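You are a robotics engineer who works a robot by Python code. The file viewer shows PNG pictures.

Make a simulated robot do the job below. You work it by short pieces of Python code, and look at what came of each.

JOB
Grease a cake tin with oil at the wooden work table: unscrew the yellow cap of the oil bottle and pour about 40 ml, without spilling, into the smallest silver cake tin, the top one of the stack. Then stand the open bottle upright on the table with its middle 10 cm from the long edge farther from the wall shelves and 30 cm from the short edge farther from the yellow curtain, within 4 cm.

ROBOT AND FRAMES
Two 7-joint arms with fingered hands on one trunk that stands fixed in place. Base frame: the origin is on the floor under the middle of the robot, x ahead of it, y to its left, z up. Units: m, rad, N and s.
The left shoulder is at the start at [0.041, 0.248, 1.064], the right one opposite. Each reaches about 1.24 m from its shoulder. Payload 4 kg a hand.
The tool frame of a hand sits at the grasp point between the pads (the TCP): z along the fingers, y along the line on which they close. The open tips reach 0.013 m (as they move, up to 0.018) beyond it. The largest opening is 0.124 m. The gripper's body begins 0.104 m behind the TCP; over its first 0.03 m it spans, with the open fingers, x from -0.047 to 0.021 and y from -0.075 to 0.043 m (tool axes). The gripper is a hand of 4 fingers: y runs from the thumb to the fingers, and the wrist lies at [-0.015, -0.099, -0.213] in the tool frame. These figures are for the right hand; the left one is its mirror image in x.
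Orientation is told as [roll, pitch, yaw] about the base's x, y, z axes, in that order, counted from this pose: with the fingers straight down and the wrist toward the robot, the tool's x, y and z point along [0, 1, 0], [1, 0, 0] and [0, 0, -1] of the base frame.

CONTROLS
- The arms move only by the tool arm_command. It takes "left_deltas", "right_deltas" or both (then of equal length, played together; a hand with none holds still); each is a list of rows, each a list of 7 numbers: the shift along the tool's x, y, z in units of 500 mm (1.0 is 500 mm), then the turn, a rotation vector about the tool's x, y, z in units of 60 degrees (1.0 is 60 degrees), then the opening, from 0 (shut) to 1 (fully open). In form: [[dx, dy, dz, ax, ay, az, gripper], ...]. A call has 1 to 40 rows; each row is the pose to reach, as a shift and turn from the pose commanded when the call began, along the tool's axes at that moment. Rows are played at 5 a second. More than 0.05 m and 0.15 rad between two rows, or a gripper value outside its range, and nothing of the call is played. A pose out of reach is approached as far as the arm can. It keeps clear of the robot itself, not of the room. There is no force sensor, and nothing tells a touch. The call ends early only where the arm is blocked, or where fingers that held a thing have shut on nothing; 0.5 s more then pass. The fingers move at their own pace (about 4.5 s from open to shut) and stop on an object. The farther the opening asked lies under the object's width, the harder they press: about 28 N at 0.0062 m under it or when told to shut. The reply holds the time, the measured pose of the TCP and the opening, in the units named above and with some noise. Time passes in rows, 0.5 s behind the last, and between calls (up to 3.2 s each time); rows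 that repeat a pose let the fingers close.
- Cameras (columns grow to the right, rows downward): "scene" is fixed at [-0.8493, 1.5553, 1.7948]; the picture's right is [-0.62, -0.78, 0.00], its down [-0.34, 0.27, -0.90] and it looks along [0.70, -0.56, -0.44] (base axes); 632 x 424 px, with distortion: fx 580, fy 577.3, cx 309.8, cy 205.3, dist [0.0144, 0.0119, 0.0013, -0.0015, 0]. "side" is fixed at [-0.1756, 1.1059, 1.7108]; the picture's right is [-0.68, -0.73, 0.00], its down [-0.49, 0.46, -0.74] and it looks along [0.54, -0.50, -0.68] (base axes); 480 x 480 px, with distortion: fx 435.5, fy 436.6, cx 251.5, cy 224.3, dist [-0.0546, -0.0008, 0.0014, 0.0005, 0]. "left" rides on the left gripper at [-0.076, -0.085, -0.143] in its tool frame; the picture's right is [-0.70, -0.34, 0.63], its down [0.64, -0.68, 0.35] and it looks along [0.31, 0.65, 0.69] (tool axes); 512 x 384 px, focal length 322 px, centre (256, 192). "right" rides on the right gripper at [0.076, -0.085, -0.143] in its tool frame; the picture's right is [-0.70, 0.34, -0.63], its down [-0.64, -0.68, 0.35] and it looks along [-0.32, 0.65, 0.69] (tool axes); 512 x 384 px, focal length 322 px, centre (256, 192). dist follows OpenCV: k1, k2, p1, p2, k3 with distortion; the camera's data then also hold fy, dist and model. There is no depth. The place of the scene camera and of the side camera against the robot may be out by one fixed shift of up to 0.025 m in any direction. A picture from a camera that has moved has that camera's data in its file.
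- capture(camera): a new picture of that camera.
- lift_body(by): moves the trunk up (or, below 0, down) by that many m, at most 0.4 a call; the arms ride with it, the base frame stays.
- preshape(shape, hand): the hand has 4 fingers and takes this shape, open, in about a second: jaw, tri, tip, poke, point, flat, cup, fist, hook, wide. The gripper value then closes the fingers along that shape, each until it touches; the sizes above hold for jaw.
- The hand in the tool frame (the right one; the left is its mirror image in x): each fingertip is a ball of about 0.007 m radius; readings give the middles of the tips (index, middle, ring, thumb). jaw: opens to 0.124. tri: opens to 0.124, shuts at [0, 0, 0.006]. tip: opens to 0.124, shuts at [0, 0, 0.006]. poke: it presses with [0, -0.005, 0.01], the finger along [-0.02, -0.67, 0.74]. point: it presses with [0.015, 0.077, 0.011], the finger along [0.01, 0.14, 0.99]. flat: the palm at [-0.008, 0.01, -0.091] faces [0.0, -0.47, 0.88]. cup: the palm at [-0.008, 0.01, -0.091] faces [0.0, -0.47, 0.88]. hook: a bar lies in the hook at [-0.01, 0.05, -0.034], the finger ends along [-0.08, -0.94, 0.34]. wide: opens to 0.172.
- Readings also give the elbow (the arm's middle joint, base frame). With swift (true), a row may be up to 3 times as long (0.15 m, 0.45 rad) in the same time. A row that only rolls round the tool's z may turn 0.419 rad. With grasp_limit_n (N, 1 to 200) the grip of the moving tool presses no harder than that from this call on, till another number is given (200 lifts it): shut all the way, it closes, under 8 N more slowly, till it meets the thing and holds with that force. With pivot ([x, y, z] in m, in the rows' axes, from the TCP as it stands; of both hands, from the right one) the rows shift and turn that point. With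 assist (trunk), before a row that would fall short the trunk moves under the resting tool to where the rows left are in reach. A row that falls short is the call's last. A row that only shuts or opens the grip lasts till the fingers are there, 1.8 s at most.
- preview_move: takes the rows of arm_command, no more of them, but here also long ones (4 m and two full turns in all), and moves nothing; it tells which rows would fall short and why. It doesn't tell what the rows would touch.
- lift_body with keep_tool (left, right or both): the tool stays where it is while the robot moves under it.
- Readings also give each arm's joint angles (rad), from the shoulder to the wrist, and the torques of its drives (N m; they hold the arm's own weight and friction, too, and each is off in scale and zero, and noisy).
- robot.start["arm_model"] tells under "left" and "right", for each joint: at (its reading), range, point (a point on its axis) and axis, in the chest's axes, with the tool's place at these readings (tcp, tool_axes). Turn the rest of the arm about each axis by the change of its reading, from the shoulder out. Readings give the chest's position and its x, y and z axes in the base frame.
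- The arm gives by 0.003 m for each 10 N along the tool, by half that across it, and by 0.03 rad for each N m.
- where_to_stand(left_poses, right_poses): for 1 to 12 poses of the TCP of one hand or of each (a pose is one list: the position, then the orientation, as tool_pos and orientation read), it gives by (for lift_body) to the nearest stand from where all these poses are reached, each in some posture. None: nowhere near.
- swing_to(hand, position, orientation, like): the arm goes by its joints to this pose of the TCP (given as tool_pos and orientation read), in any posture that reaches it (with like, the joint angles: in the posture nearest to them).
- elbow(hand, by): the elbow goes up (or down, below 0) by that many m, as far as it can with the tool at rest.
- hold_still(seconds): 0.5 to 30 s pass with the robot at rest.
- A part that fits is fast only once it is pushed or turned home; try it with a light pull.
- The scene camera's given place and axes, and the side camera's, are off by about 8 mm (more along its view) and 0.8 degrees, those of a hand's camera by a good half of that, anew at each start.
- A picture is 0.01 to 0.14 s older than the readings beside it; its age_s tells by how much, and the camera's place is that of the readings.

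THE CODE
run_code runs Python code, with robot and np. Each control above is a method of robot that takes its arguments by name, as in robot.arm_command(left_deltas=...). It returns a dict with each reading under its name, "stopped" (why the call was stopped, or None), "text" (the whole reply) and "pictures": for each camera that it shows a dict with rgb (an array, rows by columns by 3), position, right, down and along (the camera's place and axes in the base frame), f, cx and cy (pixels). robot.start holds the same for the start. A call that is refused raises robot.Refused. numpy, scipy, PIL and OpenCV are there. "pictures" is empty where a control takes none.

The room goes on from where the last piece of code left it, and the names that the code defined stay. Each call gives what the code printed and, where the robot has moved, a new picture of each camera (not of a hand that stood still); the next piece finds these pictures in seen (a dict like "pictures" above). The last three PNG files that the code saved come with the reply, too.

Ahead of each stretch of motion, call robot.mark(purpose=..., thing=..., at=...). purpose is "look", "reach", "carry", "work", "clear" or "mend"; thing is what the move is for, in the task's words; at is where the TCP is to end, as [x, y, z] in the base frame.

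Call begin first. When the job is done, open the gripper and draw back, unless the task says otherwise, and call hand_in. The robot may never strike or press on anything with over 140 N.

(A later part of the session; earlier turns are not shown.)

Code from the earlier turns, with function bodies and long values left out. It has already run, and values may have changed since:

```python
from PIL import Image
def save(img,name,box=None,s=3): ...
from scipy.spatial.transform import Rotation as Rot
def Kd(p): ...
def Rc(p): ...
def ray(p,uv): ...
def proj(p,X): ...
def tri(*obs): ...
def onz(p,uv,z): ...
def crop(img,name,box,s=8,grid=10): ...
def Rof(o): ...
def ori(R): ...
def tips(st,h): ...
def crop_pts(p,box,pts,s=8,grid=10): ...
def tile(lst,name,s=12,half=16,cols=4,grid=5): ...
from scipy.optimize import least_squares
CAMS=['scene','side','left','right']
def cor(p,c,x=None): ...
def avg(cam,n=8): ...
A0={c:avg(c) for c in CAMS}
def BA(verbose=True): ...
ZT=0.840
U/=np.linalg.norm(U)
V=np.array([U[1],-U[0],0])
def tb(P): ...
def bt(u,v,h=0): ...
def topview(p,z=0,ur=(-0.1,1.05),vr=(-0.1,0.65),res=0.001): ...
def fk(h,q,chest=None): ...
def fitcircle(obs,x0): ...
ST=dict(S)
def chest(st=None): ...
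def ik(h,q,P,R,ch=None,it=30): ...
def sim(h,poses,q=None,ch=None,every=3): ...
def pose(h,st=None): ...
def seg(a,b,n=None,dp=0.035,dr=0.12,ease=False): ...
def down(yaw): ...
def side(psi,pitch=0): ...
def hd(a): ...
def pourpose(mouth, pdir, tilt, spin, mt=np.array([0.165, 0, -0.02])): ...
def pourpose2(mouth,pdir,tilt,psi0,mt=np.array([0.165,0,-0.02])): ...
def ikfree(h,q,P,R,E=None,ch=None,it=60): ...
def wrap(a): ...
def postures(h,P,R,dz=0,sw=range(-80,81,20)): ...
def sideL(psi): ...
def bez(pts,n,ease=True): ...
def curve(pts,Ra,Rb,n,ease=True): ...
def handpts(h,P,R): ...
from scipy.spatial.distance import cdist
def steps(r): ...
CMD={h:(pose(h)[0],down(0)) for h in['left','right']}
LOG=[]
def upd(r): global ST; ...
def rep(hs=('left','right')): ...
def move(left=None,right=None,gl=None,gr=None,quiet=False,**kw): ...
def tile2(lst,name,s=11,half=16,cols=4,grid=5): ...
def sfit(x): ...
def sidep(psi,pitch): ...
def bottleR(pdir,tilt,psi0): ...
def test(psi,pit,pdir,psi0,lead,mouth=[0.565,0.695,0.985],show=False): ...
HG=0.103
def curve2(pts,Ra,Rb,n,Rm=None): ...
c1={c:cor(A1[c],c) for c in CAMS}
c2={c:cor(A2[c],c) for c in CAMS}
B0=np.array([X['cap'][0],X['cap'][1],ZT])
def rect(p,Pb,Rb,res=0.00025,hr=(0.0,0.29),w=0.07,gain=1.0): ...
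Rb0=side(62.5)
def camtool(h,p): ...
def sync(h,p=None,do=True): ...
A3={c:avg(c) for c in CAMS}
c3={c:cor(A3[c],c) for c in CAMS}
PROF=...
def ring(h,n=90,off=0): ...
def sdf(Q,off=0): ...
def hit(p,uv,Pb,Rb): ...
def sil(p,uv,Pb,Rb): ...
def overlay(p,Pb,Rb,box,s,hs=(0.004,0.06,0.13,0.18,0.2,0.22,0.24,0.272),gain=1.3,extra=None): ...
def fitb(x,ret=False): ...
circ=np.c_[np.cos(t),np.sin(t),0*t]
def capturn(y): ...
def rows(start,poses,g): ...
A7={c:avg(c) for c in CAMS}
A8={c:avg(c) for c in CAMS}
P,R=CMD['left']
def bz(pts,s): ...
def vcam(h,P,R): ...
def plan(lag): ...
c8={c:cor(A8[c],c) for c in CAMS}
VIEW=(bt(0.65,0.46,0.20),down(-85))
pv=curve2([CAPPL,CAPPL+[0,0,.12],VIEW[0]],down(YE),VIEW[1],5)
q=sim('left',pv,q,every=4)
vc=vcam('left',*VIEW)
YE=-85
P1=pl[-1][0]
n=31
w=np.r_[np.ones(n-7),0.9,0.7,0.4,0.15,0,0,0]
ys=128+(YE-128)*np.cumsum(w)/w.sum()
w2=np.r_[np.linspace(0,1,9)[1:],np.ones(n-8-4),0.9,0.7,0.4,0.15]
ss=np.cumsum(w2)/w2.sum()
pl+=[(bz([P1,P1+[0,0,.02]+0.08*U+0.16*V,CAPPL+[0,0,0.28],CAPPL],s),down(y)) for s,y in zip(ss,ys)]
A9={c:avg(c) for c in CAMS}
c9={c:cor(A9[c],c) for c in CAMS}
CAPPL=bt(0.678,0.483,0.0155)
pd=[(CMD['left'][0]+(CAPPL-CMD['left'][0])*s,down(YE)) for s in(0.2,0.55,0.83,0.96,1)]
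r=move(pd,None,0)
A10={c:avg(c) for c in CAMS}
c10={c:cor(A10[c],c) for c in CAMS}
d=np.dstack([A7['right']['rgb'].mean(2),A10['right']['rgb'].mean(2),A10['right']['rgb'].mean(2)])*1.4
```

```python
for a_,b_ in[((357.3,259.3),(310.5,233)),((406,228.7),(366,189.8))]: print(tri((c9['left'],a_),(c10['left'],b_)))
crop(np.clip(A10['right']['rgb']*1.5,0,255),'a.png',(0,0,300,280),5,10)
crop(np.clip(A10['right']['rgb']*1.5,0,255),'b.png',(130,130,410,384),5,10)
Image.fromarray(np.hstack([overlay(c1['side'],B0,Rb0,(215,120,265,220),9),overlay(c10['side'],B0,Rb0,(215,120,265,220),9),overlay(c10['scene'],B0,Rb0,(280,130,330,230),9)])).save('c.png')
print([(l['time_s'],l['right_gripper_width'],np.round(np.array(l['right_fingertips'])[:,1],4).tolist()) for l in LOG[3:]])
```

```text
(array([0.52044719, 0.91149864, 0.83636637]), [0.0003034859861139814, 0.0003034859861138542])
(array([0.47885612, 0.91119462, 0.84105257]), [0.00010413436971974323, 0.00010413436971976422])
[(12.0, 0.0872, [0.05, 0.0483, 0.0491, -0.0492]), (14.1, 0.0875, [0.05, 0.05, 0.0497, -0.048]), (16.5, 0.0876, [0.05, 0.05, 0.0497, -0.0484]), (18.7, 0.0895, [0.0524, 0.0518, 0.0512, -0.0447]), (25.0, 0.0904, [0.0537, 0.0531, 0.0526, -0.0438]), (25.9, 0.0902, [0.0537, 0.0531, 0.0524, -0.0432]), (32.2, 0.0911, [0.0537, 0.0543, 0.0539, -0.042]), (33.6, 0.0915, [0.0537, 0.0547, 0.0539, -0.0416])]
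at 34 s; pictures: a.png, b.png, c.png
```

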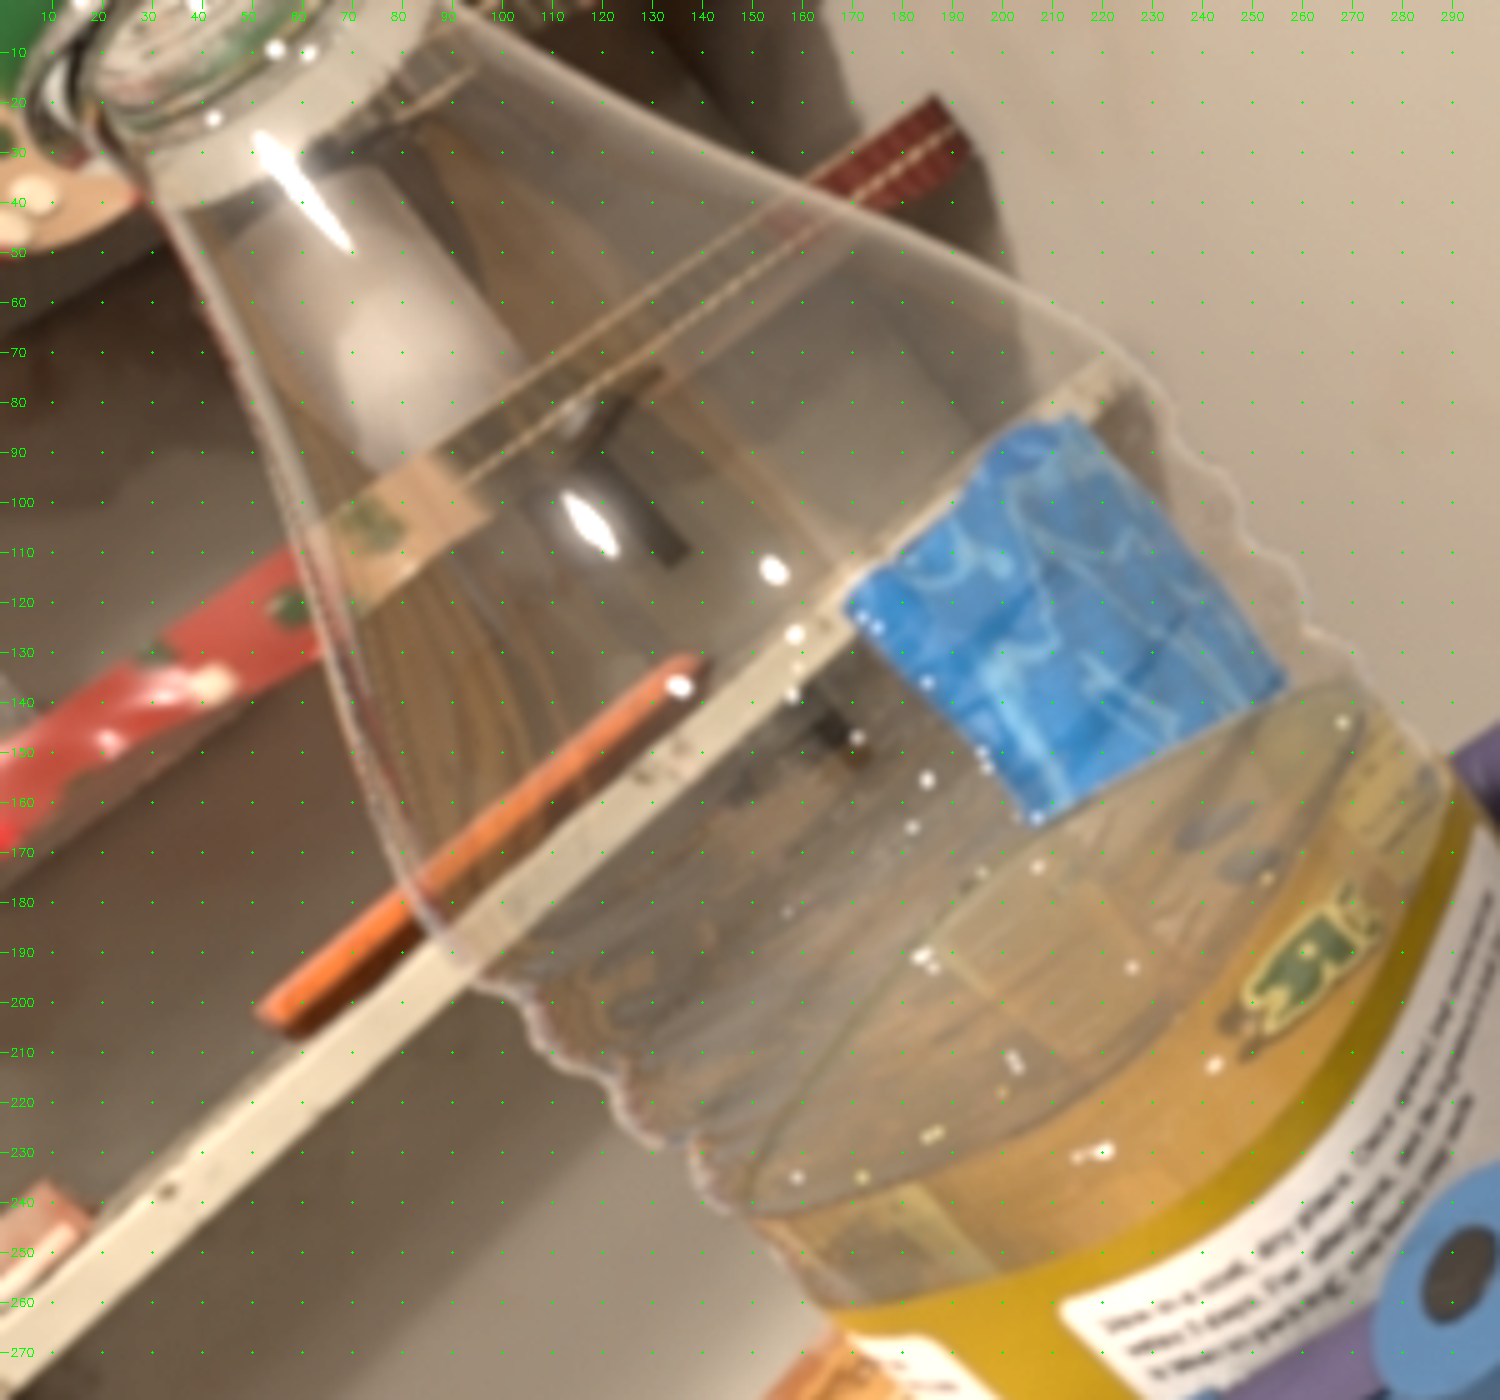

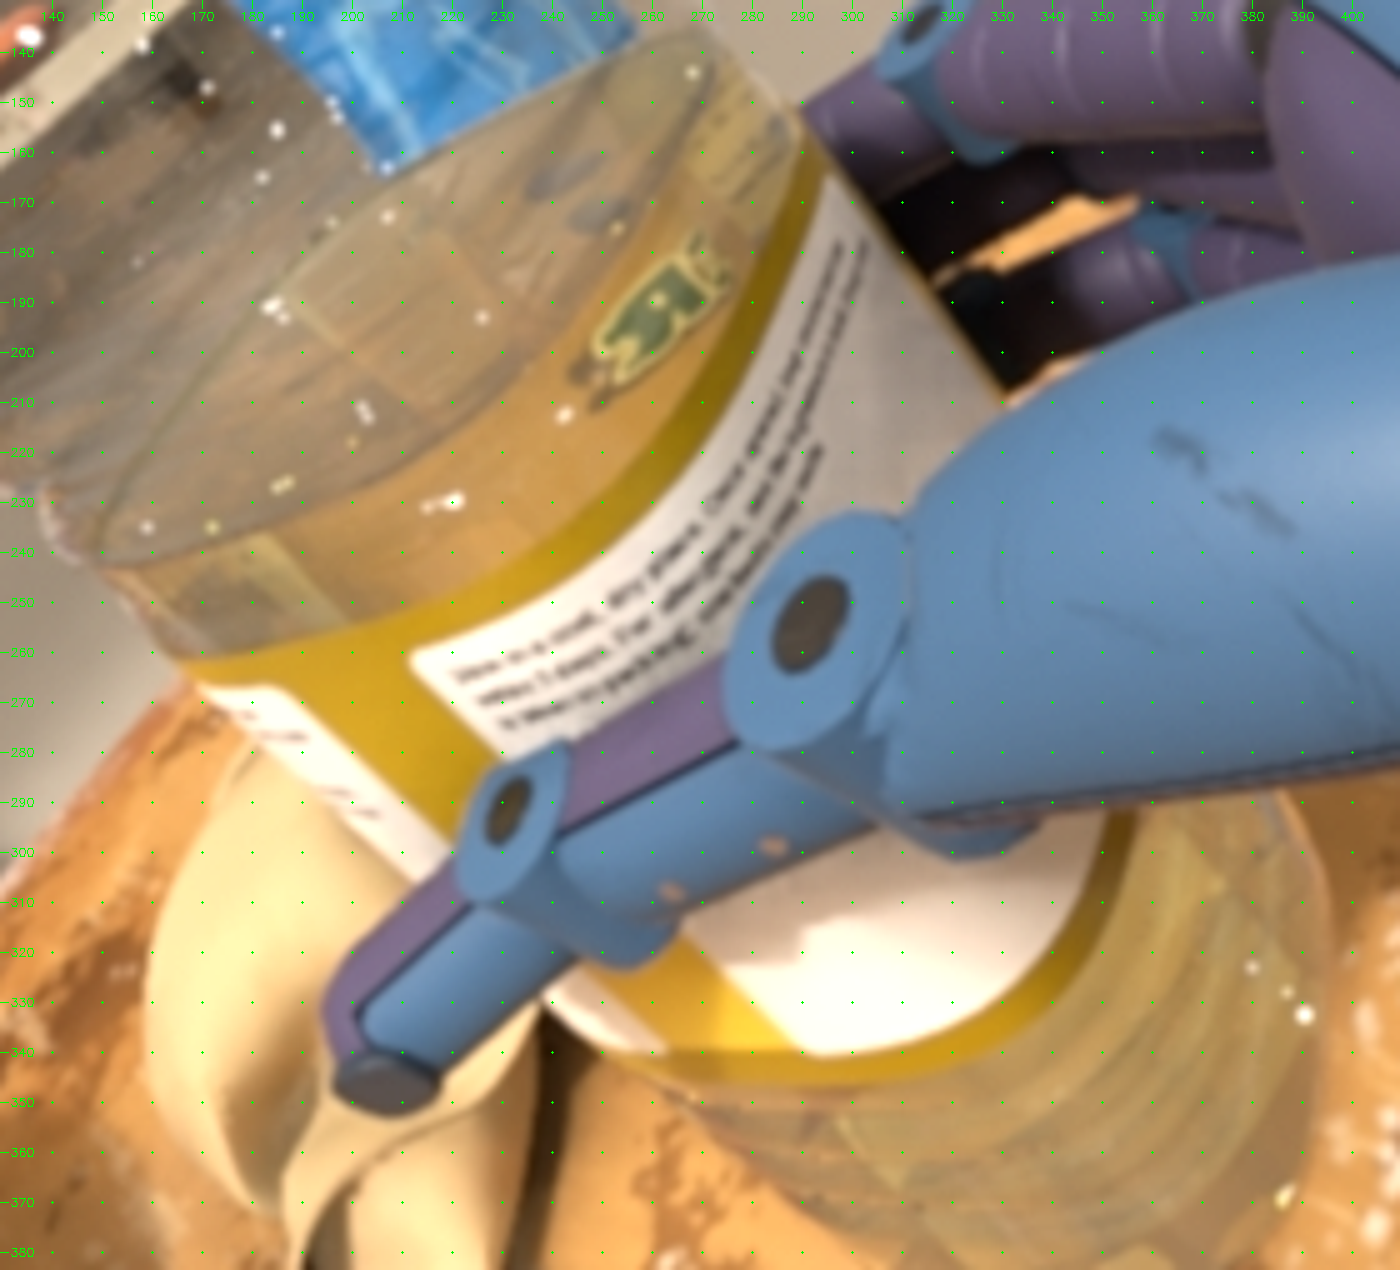

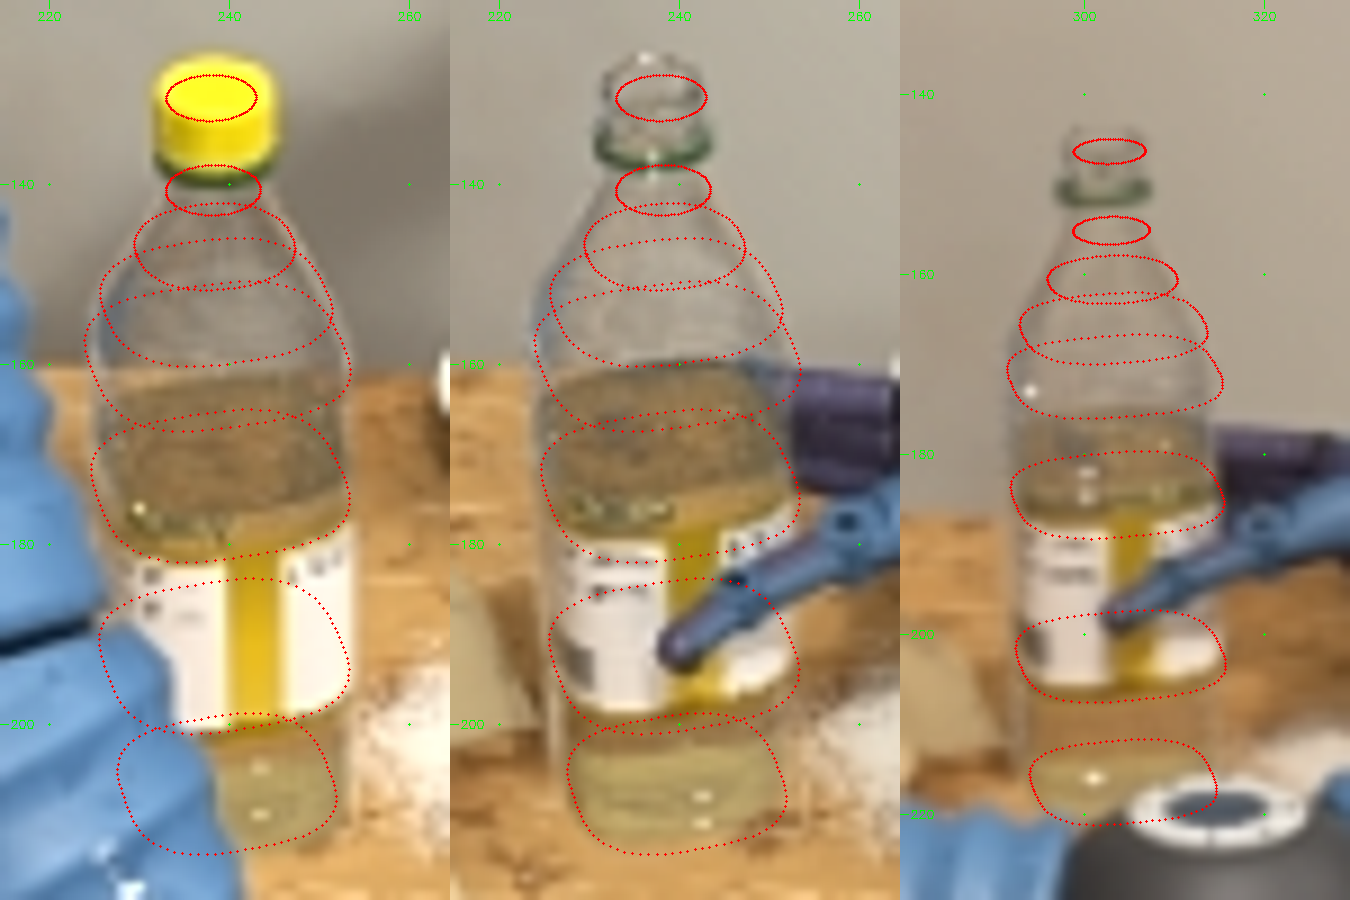

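```python
PH=np.array([0,0.004,0.012,0.02,0.180,0.190,0.200,0.210,0.220,0.230,0.240,0.245,0.272])
def setprof(x):
    global PROF
    a=x[0]; n=x[1]
    PROF=np.c_[PH,[a-.008,a-.003,a-.0003,a,a,*x[2:8],x[7]-.0008,x[7]-.0008],[n]*5+list(2+(n-2)*np.array([.9,.7,.45,.25,.1,0,0,0]))]
def ringd(p,uvs,Pb,Rb,h,off=0,side=0):
    Q=ring(h,360,off); Wp=Pb+Q@Rb.T; uv=proj(p,Wp); return curved(uv,uvs)
def curved(uv,uvs):
    out=[]
    for q in uvs:
        i=np.argmin(((uv-q)**2).sum(1)); t=uv[(i+1)%len(uv)]-uv[i-1]; t/=np.linalg.norm(t)+1e-12; d=q-uv[i]; out.append(t[0]*d[1]-t[1]*d[0])
    return out
def levd(p,uvs,Pb,Rb,h,off):
    Q=ring(h,360,off); n=Rb[2]; Q[:,0]=h-(Q[:,1]*n[1]+Q[:,2]*n[2])/n[0]
    return curved(proj(p,Pb+Q@Rb.T),uvs)
D2=dict(p=c2['right'],sil=[(46,115),(60,121.5),(90,132.5),(120,144),(145,157),(157,166),(5,185),(12,212),(20,236),(29,253),(205,222),(235,262),(100,309),(150,347)],
 top=[(115,309),(130,309.5),(150,303),(170,285),(190,252)],bot=[(250,305),(244,322)],cor={0:(126,316),1:(205.5,234.5),2:(251.5,290)},
 lev=[(86,270),(100,252),(120,227),(141,210.5),(160,205),(180,203.5),(110,296.5),(130,289),(150,270)])
D10=dict(p=c10['right'],sil=[(30.5,41),(42,65),(52,90),(62,127),(72,160),(84,185),(100,4.5),(120,16),(150,30.5),(190,49),(212,60.5),(228,73),(291,157),(325,201),(165,262),(210,303)],
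 top=[(180,260),(200,254.5),(230,242),(252,224),(272,196),(284,172)],bot=[(290,346.5),(310,345),(335,335),(350,313),(260,344)],cor={0:(211,261),1:(294.7,164.5),3:(290.5,340.5),4:(185.5,267),5:(263,339.8)},
 lev=[(160,219),(170,204.5),(187,183),(205,165.5),(230,151.5),(256,138.5),(160,241.5),(180,236),(205,227),(230,208.5),(265,158.5)])
D3=dict(p=c3['right'],sil=[(24,45),(42,88),(54,130),(69,175),(100,15),(140,35),(200,61),(226,80),(287,157),(320,203),(158,267)],top=[(180,267),(200,262),(240,241),(270,202)],bot=[(290,356),(335,342)],cor={0:(205.5,269),1:(292,170),3:(287,350.5),4:(180.5,275.5)},lev=[])
def pt(h,ang):
    a=np.interp(h,PROF[:,0],PROF[:,1]); e=np.interp(h,PROF[:,0],PROF[:,2]); r=a/(abs(np.cos(ang))**e+abs(np.sin(ang))**e)**(1/e); return np.array([h,r*np.cos(ang),r*np.sin(ang)])
def setlab(x):
    global LAB
    LAB=dict(top=x[0],bot=x[1],cor=[pt(x[2],x[4]),pt(x[2],x[5]),pt(x[3],x[5]),pt(x[3],x[4]),pt(x[2],x[6]),pt(x[3],x[6])])
def bres(D,Pb,Rb):
    p=D['p']; r=[sil(p,uv,Pb,Rb)/.0005 for uv in D['sil']]
    if D['top']: r+=ringd(p,np.array(D['top']),Pb,Rb,LAB['top'])
    if D['bot']: r+=ringd(p,np.array(D['bot']),Pb,Rb,LAB['bot'])
    for i,uv in D['cor'].items(): r+=list(proj(p,Pb+Rb@LAB['cor'][i])-uv)
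    return r
def px(x,P=None,R=None): return (B0 if P is None else P)+x[:3],Rot.from_rotvec(x[3:6]).as_matrix()@(Rb0 if R is None else R)
def allres(x):
    setprof(x[:8]); setlab(x[8:15]); r=[]
    for D,y in[(D2,x[17:23]),(D10,x[23:29]),(D3,x[29:35])]:
        Pb,Rb=px(y); r+=bres(D,Pb,Rb)
        if D['lev']: r+=levd(D['p'],np.array(D['lev']),Pb,Rb,x[15],x[16])
    r+=list(x[17:23]/[.001,.001,.0005,.002,.002,.03])
    return np.array(r)
x0=np.r_[.04,3,.0385,.035,.030,.0245,.019,.015, .131,.056,.127,.060,np.arctan2(-.0066,-.04),np.arctan2(-.0378,.0216),np.arctan2(.01,-.04), .143,-.001, np.zeros(6),[.008,0,0,0,0,.1],[.003,0,0,0,.04,.1]]
xs=np.r_[.001,.1,[.001]*6,[.001]*4,[.03]*3,.001,.001,([.001]*3+[.01]*3)*3]
s=least_squares(lambda z:allres(x0+z*xs),np.zeros(35),loss='soft_l1',diff_step=None,jac=lambda z:np.array([(allres(x0+(z+0.05*e)*xs)-allres(x0+(z-0.05*e)*xs))/0.1 for e in np.eye(35)]).T,max_nfev=25)
xb=x0+s.x*xs; allres(xb); print(np.round(xb,4),np.std(s.fun),np.round(s.fun,1))
for A,y in[(A3,xb[29:35]),(A10,xb[23:29])]:
    Pb,Rb=px(y); Pt,Rt=camtool('right',A['right']); print('centre in tool',(Rt.T@(Pb+Rb@[HG,0,0]-Pt)).round(4),'rot',np.degrees(Rot.from_matrix(Rt.T@Rb).as_rotvec()).round(2),'axis',Rb[:,0].round(4),Pb)
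```

```text
[ 3.9000e-02  3.4619e+00  3.7100e-02  3.3900e-02  2.9600e-02  2.4400e-02
  1.9900e-02  1.5500e-02  1.3250e-01  5.5800e-02  1.2730e-01  6.1600e-02
 -2.9109e+00 -1.0450e+00  2.8817e+00  1.4520e-01 -1.3000e-03 -6.0000e-04
  5.0000e-04 -0.0000e+00  4.0000e-04  1.0000e-04 -8.0000e-04  8.6000e-03
 -3.1000e-03 -1.1000e-03 -5.8000e-03  1.4100e-02  3.8100e-02  1.6000e-03
 -1.5000e-03 -3.0000e-04  5.2000e-03  6.3800e-02  3.7200e-02] 0.7955416625489872 [-1.1 -1.1  0.9  0.4 -0.5 -0.6 -2.4 -1.7 -0.5  0.8  1.4 -1.   0.6  1.1
 -0.1 -0.2  0.5  1.6  0.9 -0.6 -0.3  0.4 -1.8 -0.9  0.5 -1.4 -0.4  0.2
 -0.1  0.7  1.1  1.3  0.4  0.5 -2.1 -3.5  0.7  0.7 -0.1  0.2  0.5  0.8
  1.2  0.6  0.6 -0.7 -0.3 -0.5 -1.3  0.  -0.1 -0.1 -0.4 -0.6 -0.8 -0.8
 -0.1  0.4  0.3 -0.2  0.4  0.4 -0.5 -0.5  0.6 -0.1 -0.8  0.1 -0.2 -0.2
  0.5  0.4  0.5 -1.3 -0.4 -0.1  0.4 -0.7 -0.9 -1.  -0.2  1.   0.5  0.5
 -0.5  0.2  0.5  0.7 -0.4 -0.3  0.  -0.5  1.   0.1 -0.5 -0.3 -0.1  0.3
  0.9  0.2 -0.2 -0.1  1.2 -0.   0.1  0.6 -0.6 -0.2  0.1 -0.6  0.5 -0.
  0.2  0.  -0. ]
centre in tool [-0.0009  0.0104 -0.0017] rot [2.16 6.69 3.15] axis [ 0.0638 -0.004   0.998 ] [0.62508249 0.42303217 0.83971585]
centre in tool [-0.0006  0.0152 -0.0021] rot [2.24 6.98 2.7 ] axis [0.014  0.0061 0.9999] [0.63201035 0.42140113 0.83892079]
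at 34 s; pictures: none, as the robot has not moved
```

```python
LEV0=xb[15]; WOFF=xb[16]
Pb10,Rb10=px(xb[23:29])
def vox():
    g=0.001; rng=np.random.default_rng(0)
    G=np.stack(np.meshgrid(np.arange(.003,.272,g)+g/2,np.arange(-.04,.04,g)+g/2,np.arange(-.04,.04,g)+g/2,indexing='ij'),-1).reshape(-1,3)
    G=G+rng.uniform(-g/2,g/2,G.shape); return G[sdf(G,WOFF)<0]
VX=vox(); V0=(VX[:,0]<LEV0).sum()/1000; print('cap',len(VX)/1000,'V0',V0,'ml/mm',((VX[:,0]<.145)&(VX[:,0]>.135)).sum()/1e4)
RN=0.013
for th in[70,74,76,77,78,79,80,81,82,83]:
    a=np.radians(th); n=np.array([np.cos(a),-np.sin(a),0]); print(th,((VX@n)<(0.272*n[0]-RN*np.sin(a))).sum()/1000-V0)
c7={c:cor(A7[c],c) for c in CAMS}
tin=fitcircle([(c9['left'],[(237,29),(265.5,70),(253,118),(238,146),(148,116),(170,78),(200,44)]),(cor(A0['left'],'left'),[(384,294.5),(324.5,350),(340,314),(440,313),(472,360)]),(c7['left'],[(349,92),(408,130.5),(480,103)])],[.58,.72,.92,.1]);print(tin,tb(tin[0][:3]))
tino=fitcircle([(c9['left'],[(243,16),(274,58),(262,108),(243,144),(141,115),(165,72),(200,33)]),(cor(A0['left'],'left'),[(384,286),(315,350),(488,375)])],[.58,.72,.92,.11]);print(tino,tb(tino[0][:3]))
TIN=tin[0]
Image.fromarray(crop_pts(c7['left'],(320,0,512,170),np.vstack([TIN[:3]+TIN[3]*circ,tino[0][:3]+tino[0][3]*circ]),7)).save('a.png')
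```

```text
cap 1096.788 V0 729.905 ml/mm 5.1658
70 282.1600000000001
74 226.00400000000002
76 184.75300000000004
77 159.09500000000003
78 128.90300000000002
79 93.11599999999999
80 51.702
81 7.335000000000036
82 -38.115999999999985
83 -84.14199999999994
(array([0.58325756, 0.71728869, 0.90683339, 0.09660059]), np.float64(0.001408257336611697)) [0.49239171 0.36716899 0.06683339]
(array([0.58350511, 0.71820238, 0.91170344, 0.10754969]), np.float64(0.0011938108492414474)) [0.49285964 0.36799188 0.07170344]
at 34 s; pictures: a.png
```

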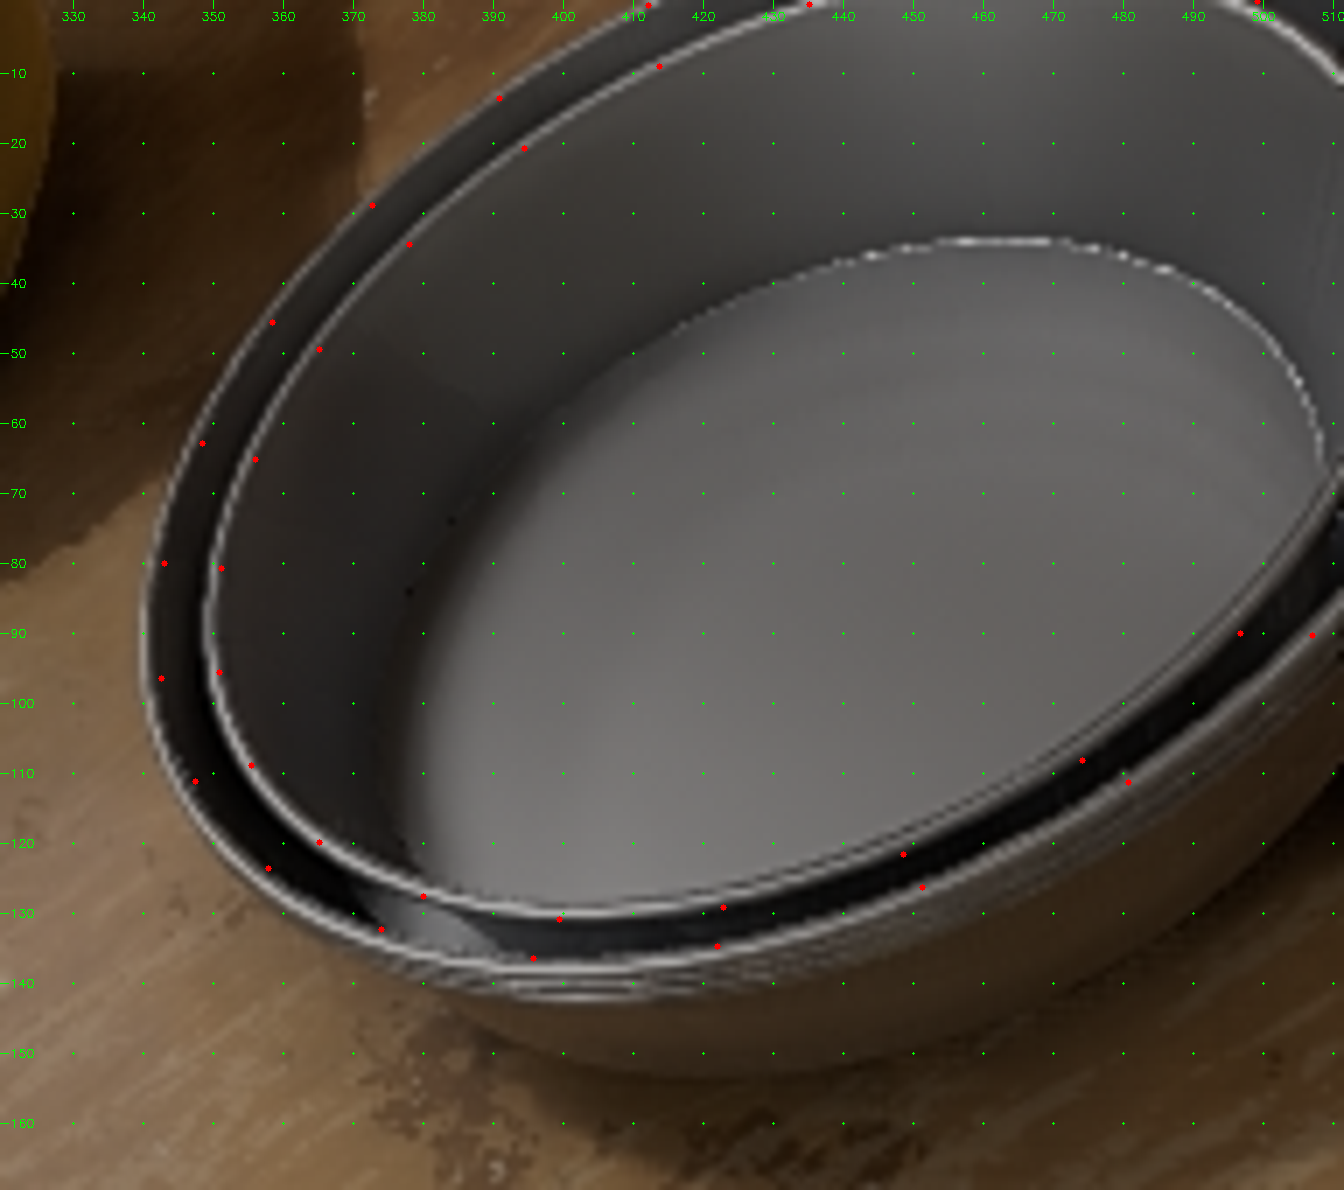

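```python
sync('right',A10['right']); sync('left',A10['left'])
Pt,Rt=CMD['right']; INH=(Rt.T@(Pb10-Pt),Rt.T@Rb10)
def toolfor(M,Rb,pt_=(0.272,0,0)):
    Pb=np.array(M)-Rb@np.array(pt_); R=Rb@INH[1].T; return (Pb-R@INH[0],R)
def botof(T): return T[0]+T[1]@INH[0],T[1]@INH[1]
SURF=np.vstack([ring(h,24) for h in np.r_[0.002,np.arange(.012,.273,.01)]])
HP=np.array([[.008,.055,.005],[-.026,.055,0],[.012,.072,-.035],[-.035,.068,-.04],[-.038,.04,-.08],[.012,.04,-.08],[0,-.045,.005]])
t=np.linspace(0,2*np.pi,60); RIM=np.array([.5835,.718,.912])+0.111*np.c_[np.cos(t),np.sin(t),0*t]
def clear(T):
    Pb,Rb=botof(T); W=Pb+SURF@Rb.T; H=T[0]+HP@T[1].T
    return dict(tilt=round(float(np.degrees(np.arccos(Rb[2,0]))),1),tab=round(float(W[:,2].min()-ZT),3),rim=round(float(cdist(W,RIM).min()),3),htab=round(float(H[:,2].min()-ZT-.011),3),hrim=round(float(cdist(H,RIM).min()-.011),3),mouth=tb(Pb+Rb@[.272,0,0]).round(3).tolist(),foot=tb(Pb).round(2).tolist())
def carry(pdir,psi0,M1,tilt=60,n=20,lead=1.0):
    T0=CMD['right']; R1=bottleR(pdir,tilt,psi0); T1=toolfor(M1,R1)
    y0=np.degrees(np.arctan2(Rb10[1,2],Rb10[0,2])); out=[]
    dR=Rot.from_matrix(Rb10@side(y0).T).as_rotvec()
    for i in range(1,n+1):
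        s=i/n; s=s*s*(3-2*s); e=np.clip((s-0.05)/0.95,0,1)
        y=y0+(psi0-y0)*e**lead
        Rb=Rot.from_rotvec(dR*(1-e)).as_matrix()@bottleR(y-(psi0-pdir),tilt*e,y)
        out.append((bz([T0[0],T0[0]+[0,0,.08],T1[0]+[0,0,.04]-0.05*U-0.05*V,T1[0]],s),Rb@INH[1].T))
    return out
def mouthat(pdir,tilt):
    k=max(0,(82-tilt)/22)
    return np.array([.583,.718,ZT+0.155+0.085*k])-hd(pdir)*(0.02+0.01*k)-hd(pdir+90)*0.012
for pdir,psi0,lead in[(40,130,1),(40,140,1),(40,140,1.4),(45,145,1)]:
    pr=carry(pdir,psi0,mouthat(pdir,60),lead=lead)
    pt2=[toolfor(mouthat(pdir,a),bottleR(pdir,a,psi0)) for a in(66,72,78,82,85)]
    print(pdir,psi0,lead,steps(rows(CMD['right'],pr,0)),robot.preview_move(right_deltas=rows(CMD['right'],pr+pt2,0))['text'].split('\n')[0][:200])
    sim('right',pr+pt2,every=6)
for T_ in (pr+pt2)[1::2]: print(clear(T_))
```

```text
right true-cmd [-0.4  0.9  0.9] [-0.09  0.29  0.15]
left true-cmd [ 2.4  1.1 -0. ] [-0.24 -0.03  0.09]
40 130 1 (np.float64(0.02458788374345646), np.float64(0.12102332454279399)) right hand would fall short: row 16, 18, 19, 20, 21, 22, 23, 24, 25 (row 16: the arm would meet the robot's body; short by 0.007 m and 0.035 rad; another posture of the arm reaches the last pose; with
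0 err 0.000 [ 2.16 -0.26 -2.13  1.83 -2.86  1.4   0.61] elb [ 0.5  -0.08  1.26] [-0.01 -0.26  0.42] wr [ 0.3  -0.05  0.11]
6 err 0.003 [ 2.3  -0.18 -2.08  1.89 -2.85  0.98  0.77] elb [ 0.47 -0.12  1.33] [-0.02 -0.3   0.49] wr [ 0.27 -0.06  0.19]
12 err 0.000 [ 2.26 -0.15 -1.95  1.74 -2.54  0.2   0.54] elb [ 0.48 -0.13  1.31] [-0.04 -0.31  0.47] wr [ 0.27 -0.    0.26]
18 err 0.000 [ 2.36 -0.38 -2.12  1.41 -2.62 -0.48  0.85] elb [ 0.43 -0.02  1.33] [ 0.08 -0.27  0.49] wr [0.29 0.1  0.27]
24 err 0.023 [ 2.31 -0.38 -2.12  1.34 -2.77 -0.76  1.31] elb [ 0.44 -0.02  1.31] [ 0.07 -0.26  0.47] wr [0.27 0.13 0.26]
40 140 1 (np.float64(0.02431008004644161), np.float64(0.13154850682904246)) right hand would fall short: row 6, 7, 8, 9, 10, 11, 12, 13, 14, 15, 16, 17, 18, 19, 20, 21, 22, 23, 24, 25 (row 6: the arm would meet the robot's body; short by 0.011 m and 0.07 rad; another posture 
0 err 0.000 [ 2.16 -0.26 -2.13  1.83 -2.86  1.4   0.61] elb [ 0.5  -0.08  1.26] [-0.01 -0.26  0.42] wr [ 0.3  -0.05  0.11]
6 err 0.027 [ 2.36 -0.19 -2.13  1.89 -2.85  0.93  0.86] elb [ 0.5  -0.15  1.29] [-0.06 -0.31  0.45] wr [ 0.25 -0.06  0.19]
12 err 0.000 [ 1.96 -0.06 -1.76  1.72 -2.23  0.25 -0.06] elb [ 0.54 -0.18  1.18] [-0.11 -0.3   0.34] wr [0.25 0.01 0.24]
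18 err 0.000 [ 2.25 -0.36 -2.11  1.36 -2.51 -0.58  0.67] elb [ 0.46 -0.03  1.29] [ 0.05 -0.25  0.45] wr [0.27 0.12 0.23]
24 err 0.000 [ 2.17 -0.37 -2.07  1.26 -2.79 -0.82  1.26] elb [ 0.47 -0.02  1.25] [ 0.05 -0.24  0.41] wr [0.27 0.15 0.23]
40 140 1.4 (np.float64(0.02431008004644161), np.float64(0.13982871759256707)) right hand would fall short: row 23, 24, 25 (row 23: the arm would meet the robot's body; short by 0.004 m and 0.087 rad; another posture of the arm reaches the last pose; with assist the robot looks 
0 err 0.000 [ 2.16 -0.26 -2.13  1.83 -2.86  1.4   0.61] elb [ 0.5  -0.08  1.26] [-0.01 -0.26  0.42] wr [ 0.3  -0.05  0.11]
6 err 0.000 [ 2.19 -0.16 -2.01  1.89 -2.84  1.14  0.69] elb [ 0.5  -0.13  1.28] [-0.04 -0.29  0.44] wr [ 0.29 -0.06  0.18]
12 err 0.000 [ 2.03 -0.08 -1.81  1.77 -2.59  0.36  0.42] elb [ 0.53 -0.17  1.22] [-0.09 -0.3   0.38] wr [ 0.27 -0.01  0.24]
18 err 0.000 [ 2.28 -0.38 -2.15  1.37 -2.41 -0.6   0.61] elb [ 0.45 -0.02  1.3 ] [ 0.07 -0.25  0.46] wr [0.27 0.12 0.23]
24 err 0.000 [ 2.18 -0.38 -2.08  1.26 -2.77 -0.82  1.25] elb [ 0.47 -0.02  1.26] [ 0.05 -0.24  0.42] wr [0.27 0.15 0.23]
45 145 1 (np.float64(0.022558756088873897), np.float64(0.13699839791791213)) right hand would fall short: row 6, 7, 8, 9, 10, 11, 12, 13, 14, 15, 16, 17, 18, 19, 20, 21, 22, 23, 24, 25 (row 6: the arm would meet the robot's body; short by 0.014 m and 0.105 rad; another posture
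0 err 0.000 [ 2.16 -0.26 -2.13  1.83 -2.86  1.4   0.61] elb [ 0.5  -0.08  1.26] [-0.01 -0.26  0.42] wr [ 0.3  -0.05  0.11]
6 err 0.034 [ 2.17 -0.06 -2.    1.89 -2.85  0.95  0.58] elb [ 0.54 -0.2   1.21] [-0.13 -0.32  0.37] wr [ 0.24 -0.05  0.2 ]
12 err 0.000 [ 1.62 -0.03 -1.45  1.69 -1.88  0.54 -0.76] elb [ 0.56 -0.19  1.02] [-0.13 -0.3   0.18] wr [0.23 0.02 0.24]
18 err 0.000 [ 1.52 -0.25 -1.32  1.3  -1.13  0.93 -1.48] elb [ 0.53 -0.08  0.98] [-0.03 -0.24  0.14] wr [0.25 0.14 0.23]
24 err 0.000 [ 1.55 -0.3  -1.34  1.19 -0.95  1.15 -1.23] elb [ 0.52 -0.06  0.99] [-0.01 -0.23  0.15] wr [0.25 0.17 0.23]
{'tilt': 0.9, 'tab': 0.007, 'rim': 0.145, 'htab': 0.071, 'hrim': 0.144, 'mouth': [0.248, 0.195, 0.277], 'foot': [0.25, 0.19, 0.01]}
{'tilt': 3.9, 'tab': 0.021, 'rim': 0.14, 'htab': 0.083, 'hrim': 0.15, 'mouth': [0.243, 0.197, 0.293], 'foot': [0.26, 0.19, 0.02]}
{'tilt': 11.0, 'tab': 0.038, 'rim': 0.126, 'htab': 0.095, 'hrim': 0.161, 'mouth': [0.242, 0.204, 0.309], 'foot': [0.29, 0.18, 0.04]}
{'tilt': 19.6, 'tab': 0.054, 'rim': 0.111, 'htab': 0.105, 'hrim': 0.155, 'mouth': [0.256, 0.218, 0.32], 'foot': [0.33, 0.16, 0.06]}
{'tilt': 28.9, 'tab': 0.068, 'rim': 0.099, 'htab': 0.11, 'hrim': 0.125, 'mouth': [0.29, 0.238, 0.321], 'foot': [0.38, 0.14, 0.08]}
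{'tilt': 38.1, 'tab': 0.076, 'rim': 0.098, 'htab': 0.109, 'hrim': 0.102, 'mouth': [0.339, 0.264, 0.31], 'foot': [0.42, 0.12, 0.1]}
{'tilt': 46.6, 'tab': 0.08, 'rim': 0.095, 'htab': 0.102, 'hrim': 0.087, 'mouth': [0.393, 0.291, 0.291], 'foot': [0.46, 0.1, 0.1]}
{'tilt': 53.5, 'tab': 0.079, 'rim': 0.085, 'htab': 0.092, 'hrim': 0.062, 'mouth': [0.44, 0.314, 0.267], 'foot': [0.47, 0.1, 0.11]}
{'tilt': 58.3, 'tab': 0.076, 'rim': 0.071, 'htab': 0.083, 'hrim': 0.044, 'mouth': [0.47, 0.331, 0.248], 'foot': [0.48, 0.1, 0.1]}
{'tilt': 60.0, 'tab': 0.075, 'rim': 0.066, 'htab': 0.08, 'hrim': 0.037, 'mouth': [0.481, 0.337, 0.24], 'foot': [0.48, 0.1, 0.1]}
{'tilt': 72.0, 'tab': 0.075, 'rim': 0.049, 'htab': 0.066, 'hrim': 0.035, 'mouth': [0.481, 0.343, 0.194], 'foot': [0.48, 0.08, 0.11]}
{'tilt': 82.0, 'tab': 0.079, 'rim': 0.029, 'htab': 0.058, 'hrim': 0.042, 'mouth': [0.481, 0.347, 0.155], 'foot': [0.48, 0.08, 0.12]}
at 34 s; pictures: scene, side
```

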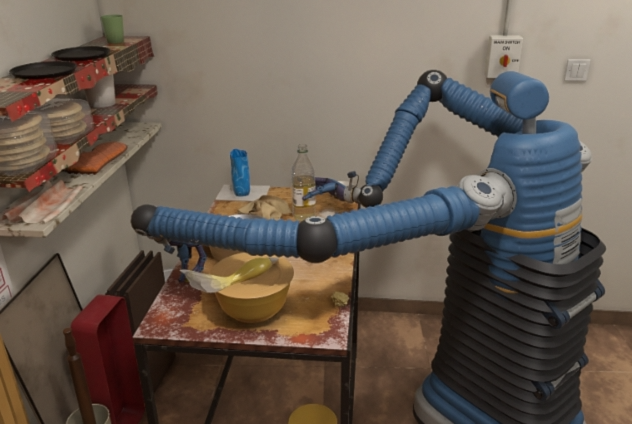

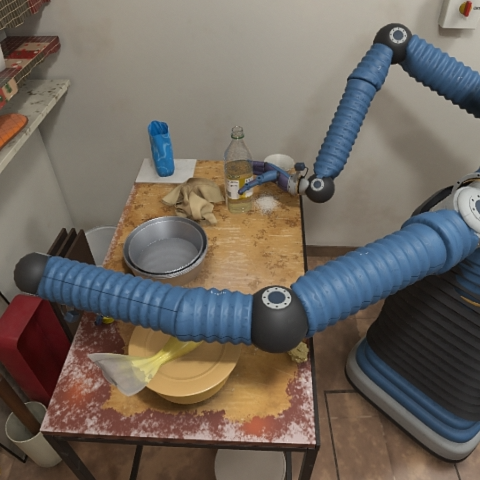

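```python
def sm(s): s=np.clip(s,0,1); return s*s*(3-2*s)
def carry(pdir,psi0,M1,tilt=60,n=22,tend=0.8,ystart=0.2,sp0=60):
    T0=CMD['right']; R1=bottleR(pdir,tilt,psi0); T1=toolfor(M1,R1); Rb_=botof(T0)[1]
    y0=np.degrees(np.arctan2(Rb_[1,2],Rb_[0,2])); out=[]
    dR=Rot.from_matrix(Rb_@side(y0).T).as_rotvec()
    for i in range(1,n+1):
        u=i/n; s=sm(u); et=sm((u-0.06)/(tend-0.06)); ey=sm((u-ystart)/(1-ystart))
        y=y0+(psi0-y0)*ey; sp=sp0+(psi0-pdir-sp0)*ey**2
        Rb=Rot.from_rotvec(dR*(1-et)).as_matrix()@bottleR(y-sp,tilt*et,y)
        out.append((bz([T0[0],T0[0]+[0,0,.08],T1[0]+[0,0,.03]-0.05*U-0.05*V,T1[0]],s),Rb@INH[1].T))
    return out
for pdir,psi0,kw in[(38,135,dict()),(38,135,dict(sp0=75)),(38,135,dict(tend=1,ystart=.1)),(38,135,dict(tend=1,ystart=.1,sp0=45)),(42,138,dict(tend=.9,ystart=.15))]:
    pr=carry(pdir,psi0,mouthat(pdir,60),**kw)
    pt2=[toolfor(mouthat(pdir,a),bottleR(pdir,a,psi0)) for a in(66,72,78,82,85)]
    print(pdir,psi0,kw,np.round(steps(rows(CMD['right'],pr,0)),3),robot.preview_move(right_deltas=rows(CMD['right'],pr+pt2,0))['text'].split('\n')[0][:200])
    sim('right',pr+pt2,every=5)
for T_ in (pr+pt2)[1::2]: print(clear(T_))
```

```text
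38 135 {} [0.023 0.13 ] every row is in reach
0 err 0.000 [ 2.16 -0.27 -2.13  1.83 -2.86  1.4   0.61] elb [ 0.5  -0.08  1.26] [-0.01 -0.26  0.42] wr [ 0.3  -0.05  0.11]
5 err 0.000 [ 2.2  -0.2  -2.    1.86 -2.65  1.24  0.51] elb [ 0.49 -0.11  1.28] [-0.03 -0.28  0.44] wr [ 0.31 -0.05  0.18]
10 err 0.000 [ 2.26 -0.12 -1.86  1.8  -2.1   0.69  0.09] elb [ 0.48 -0.15  1.32] [-0.05 -0.32  0.48] wr [ 0.29 -0.03  0.3 ]
15 err 0.000 [ 2.   -0.17 -1.67  1.55 -1.24  0.62 -0.89] elb [ 0.53 -0.12  1.2 ] [-0.06 -0.27  0.36] wr [0.29 0.06 0.31]
20 err 0.000 [ 1.71 -0.23 -1.51  1.4  -1.09  0.68 -1.28] elb [ 0.54 -0.09  1.06] [-0.05 -0.24  0.22] wr [0.29 0.11 0.25]
25 err 0.000 [ 1.68 -0.27 -1.51  1.3  -0.9   0.89 -1.14] elb [ 0.53 -0.07  1.05] [-0.03 -0.23  0.21] wr [0.28 0.14 0.23]
26 err 0.000 [ 1.69 -0.27 -1.5   1.29 -0.87  0.92 -1.12] elb [ 0.53 -0.07  1.05] [-0.02 -0.23  0.21] wr [0.28 0.14 0.24]
38 135 {'sp0': 75} [0.023 0.131] every row is in reach
0 err 0.000 [ 2.16 -0.27 -2.13  1.83 -2.86  1.4   0.61] elb [ 0.5  -0.08  1.26] [-0.01 -0.26  0.42] wr [ 0.3  -0.05  0.11]
5 err 0.000 [ 2.18 -0.2  -2.    1.86 -2.69  1.26  0.57] elb [ 0.5  -0.11  1.27] [-0.03 -0.28  0.43] wr [ 0.31 -0.05  0.18]
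10 err 0.000 [ 2.19 -0.09 -1.84  1.83 -2.31  0.72  0.32] elb [ 0.5  -0.16  1.29] [-0.07 -0.31  0.45] wr [ 0.29 -0.04  0.28]
15 err 0.000 [ 2.03 -0.15 -1.73  1.6  -1.25  0.45 -0.79] elb [ 0.53 -0.13  1.21] [-0.06 -0.28  0.37] wr [0.28 0.05 0.29]
20 err 0.000 [ 1.72 -0.23 -1.52  1.4  -1.07  0.66 -1.28] elb [ 0.54 -0.09  1.06] [-0.05 -0.24  0.22] wr [0.29 0.11 0.25]
25 err 0.000 [ 1.69 -0.27 -1.52  1.3  -0.89  0.88 -1.15] elb [ 0.53 -0.07  1.05] [-0.03 -0.23  0.21] wr [0.28 0.14 0.23]
26 err 0.000 [ 1.7  -0.27 -1.51  1.29 -0.86  0.91 -1.12] elb [ 0.53 -0.07  1.06] [-0.02 -0.23  0.22] wr [0.28 0.14 0.24]
38 135 {'tend': 1, 'ystart': 0.1} [0.023 0.117] every row is in reach
0 err 0.000 [ 2.16 -0.27 -2.13  1.83 -2.86  1.4   0.61] elb [ 0.5  -0.08  1.26] [-0.01 -0.26  0.42] wr [ 0.3  -0.05  0.11]
5 err 0.000 [ 2.21 -0.18 -2.04  1.87 -2.79  1.19  0.55] elb [ 0.49 -0.12  1.29] [-0.03 -0.29  0.45] wr [ 0.29 -0.06  0.17]
10 err 0.000 [ 2.29 -0.12 -1.95  1.84 -2.52  0.59  0.36] elb [ 0.48 -0.15  1.33] [-0.04 -0.32  0.49] wr [ 0.27 -0.04  0.26]
15 err 0.000 [ 2.52 -0.34 -2.17  1.6  -2.11 -0.26  0.33] elb [ 0.39 -0.04  1.4 ] [ 0.1  -0.31  0.56] wr [0.28 0.04 0.28]
20 err 0.000 [ 2.31 -0.38 -2.13  1.4  -2.46 -0.52  0.68] elb [ 0.44 -0.02  1.31] [ 0.07 -0.26  0.47] wr [0.29 0.11 0.25]
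25 err 0.000 [ 2.2  -0.38 -2.07  1.3  -2.81 -0.72  1.26] elb [ 0.47 -0.02  1.27] [ 0.05 -0.24  0.43] wr [0.28 0.14 0.23]
26 err 0.000 [ 2.2  -0.38 -2.06  1.29 -2.83 -0.76  1.33] elb [ 0.47 -0.02  1.27] [ 0.06 -0.24  0.43] wr [0.28 0.14 0.24]
38 135 {'tend': 1, 'ystart': 0.1, 'sp0': 45} [0.023 0.117] every row is in reach
0 err 0.000 [ 2.16 -0.27 -2.13  1.83 -2.86  1.4   0.61] elb [ 0.5  -0.08  1.26] [-0.01 -0.26  0.42] wr [ 0.3  -0.05  0.11]
5 err 0.000 [ 2.22 -0.19 -2.05  1.87 -2.77  1.18  0.52] elb [ 0.49 -0.11  1.29] [-0.03 -0.29  0.45] wr [ 0.29 -0.05  0.17]
10 err 0.000 [ 2.35 -0.14 -1.98  1.82 -2.43  0.57  0.25] elb [ 0.46 -0.14  1.35] [-0.02 -0.33  0.51] wr [ 0.28 -0.03  0.28]
15 err 0.000 [ 2.55 -0.36 -2.18  1.57 -2.36 -0.28  0.55] elb [ 0.38 -0.03  1.4 ] [ 0.11 -0.31  0.56] wr [0.29 0.05 0.3 ]
20 err 0.000 [ 2.32 -0.38 -2.13  1.4  -2.46 -0.52  0.69] elb [ 0.44 -0.02  1.31] [ 0.07 -0.26  0.47] wr [0.29 0.11 0.25]
25 err 0.000 [ 2.2  -0.38 -2.08  1.3  -2.81 -0.72  1.26] elb [ 0.47 -0.02  1.27] [ 0.06 -0.24  0.43] wr [0.28 0.14 0.23]
26 err 0.000 [ 2.2  -0.38 -2.07  1.29 -2.82 -0.77  1.32] elb [ 0.46 -0.02  1.27] [ 0.06 -0.24  0.43] wr [0.28 0.14 0.24]
42 138 {'tend': 0.9, 'ystart': 0.15} [0.022 0.127] every row is in reach
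0 err 0.000 [ 2.16 -0.27 -2.13  1.83 -2.86  1.4   0.61] elb [ 0.5  -0.08  1.26] [-0.01 -0.26  0.42] wr [ 0.3  -0.05  0.11]
5 err 0.000 [ 2.2  -0.19 -2.02  1.87 -2.72  1.22  0.53] elb [ 0.49 -0.11  1.29] [-0.03 -0.29  0.45] wr [ 0.3  -0.05  0.18]
10 err 0.000 [ 2.3  -0.11 -1.93  1.82 -2.32  0.59  0.23] elb [ 0.48 -0.15  1.33] [-0.05 -0.33  0.49] wr [ 0.27 -0.03  0.28]
15 err 0.000 [ 2.03 -0.14 -1.71  1.55 -1.15  0.52 -1.06] elb [ 0.53 -0.13  1.21] [-0.07 -0.28  0.37] wr [0.27 0.06 0.3 ]
20 err 0.000 [ 1.73 -0.23 -1.53  1.36 -0.96  0.73 -1.42] elb [ 0.54 -0.09  1.07] [-0.05 -0.24  0.23] wr [0.27 0.12 0.25]
25 err 0.000 [ 1.72 -0.27 -1.54  1.25 -0.79  0.95 -1.26] elb [ 0.53 -0.07  1.06] [-0.03 -0.23  0.22] wr [0.27 0.15 0.24]
26 err 0.000 [ 1.73 -0.28 -1.53  1.23 -0.76  0.98 -1.23] elb [ 0.53 -0.07  1.07] [-0.02 -0.23  0.23] wr [0.27 0.16 0.25]
{'tilt': 1.1, 'tab': 0.006, 'rim': 0.145, 'htab': 0.069, 'hrim': 0.143, 'mouth': [0.248, 0.196, 0.276], 'foot': [0.25, 0.19, 0.0]}
{'tilt': 4.2, 'tab': 0.017, 'rim': 0.143, 'htab': 0.081, 'hrim': 0.146, 'mouth': [0.245, 0.202, 0.289], 'foot': [0.26, 0.19, 0.02]}
{'tilt': 10.3, 'tab': 0.031, 'rim': 0.136, 'htab': 0.096, 'hrim': 0.152, 'mouth': [0.248, 0.214, 0.304], 'foot': [0.28, 0.17, 0.04]}
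{'tilt': 18.5, 'tab': 0.046, 'rim': 0.128, 'htab': 0.109, 'hrim': 0.159, 'mouth': [0.263, 0.231, 0.314], 'foot': [0.31, 0.16, 0.06]}
{'tilt': 27.8, 'tab': 0.059, 'rim': 0.12, 'htab': 0.118, 'hrim': 0.151, 'mouth': [0.297, 0.251, 0.316], 'foot': [0.34, 0.13, 0.07]}
{'tilt': 37.3, 'tab': 0.07, 'rim': 0.109, 'htab': 0.12, 'hrim': 0.123, 'mouth': [0.343, 0.272, 0.307], 'foot': [0.39, 0.11, 0.09]}
{'tilt': 46.2, 'tab': 0.077, 'rim': 0.098, 'htab': 0.116, 'hrim': 0.099, 'mouth': [0.393, 0.291, 0.29], 'foot': [0.42, 0.1, 0.1]}
{'tilt': 53.5, 'tab': 0.081, 'rim': 0.088, 'htab': 0.106, 'hrim': 0.081, 'mouth': [0.435, 0.309, 0.269], 'foot': [0.46, 0.09, 0.11]}
{'tilt': 58.4, 'tab': 0.081, 'rim': 0.078, 'htab': 0.094, 'hrim': 0.061, 'mouth': [0.463, 0.324, 0.251], 'foot': [0.48, 0.09, 0.11]}
{'tilt': 60.0, 'tab': 0.078, 'rim': 0.07, 'htab': 0.085, 'hrim': 0.045, 'mouth': [0.478, 0.333, 0.242], 'foot': [0.49, 0.1, 0.11]}
{'tilt': 60.0, 'tab': 0.075, 'rim': 0.066, 'htab': 0.082, 'hrim': 0.039, 'mouth': [0.483, 0.337, 0.24], 'foot': [0.5, 0.1, 0.1]}
{'tilt': 72.0, 'tab': 0.076, 'rim': 0.05, 'htab': 0.068, 'hrim': 0.037, 'mouth': [0.482, 0.342, 0.194], 'foot': [0.5, 0.08, 0.11]}
{'tilt': 82.0, 'tab': 0.08, 'rim': 0.03, 'htab': 0.06, 'hrim': 0.044, 'mouth': [0.482, 0.347, 0.155], 'foot': [0.5, 0.08, 0.12]}
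at 34 s; pictures: scene, side
```

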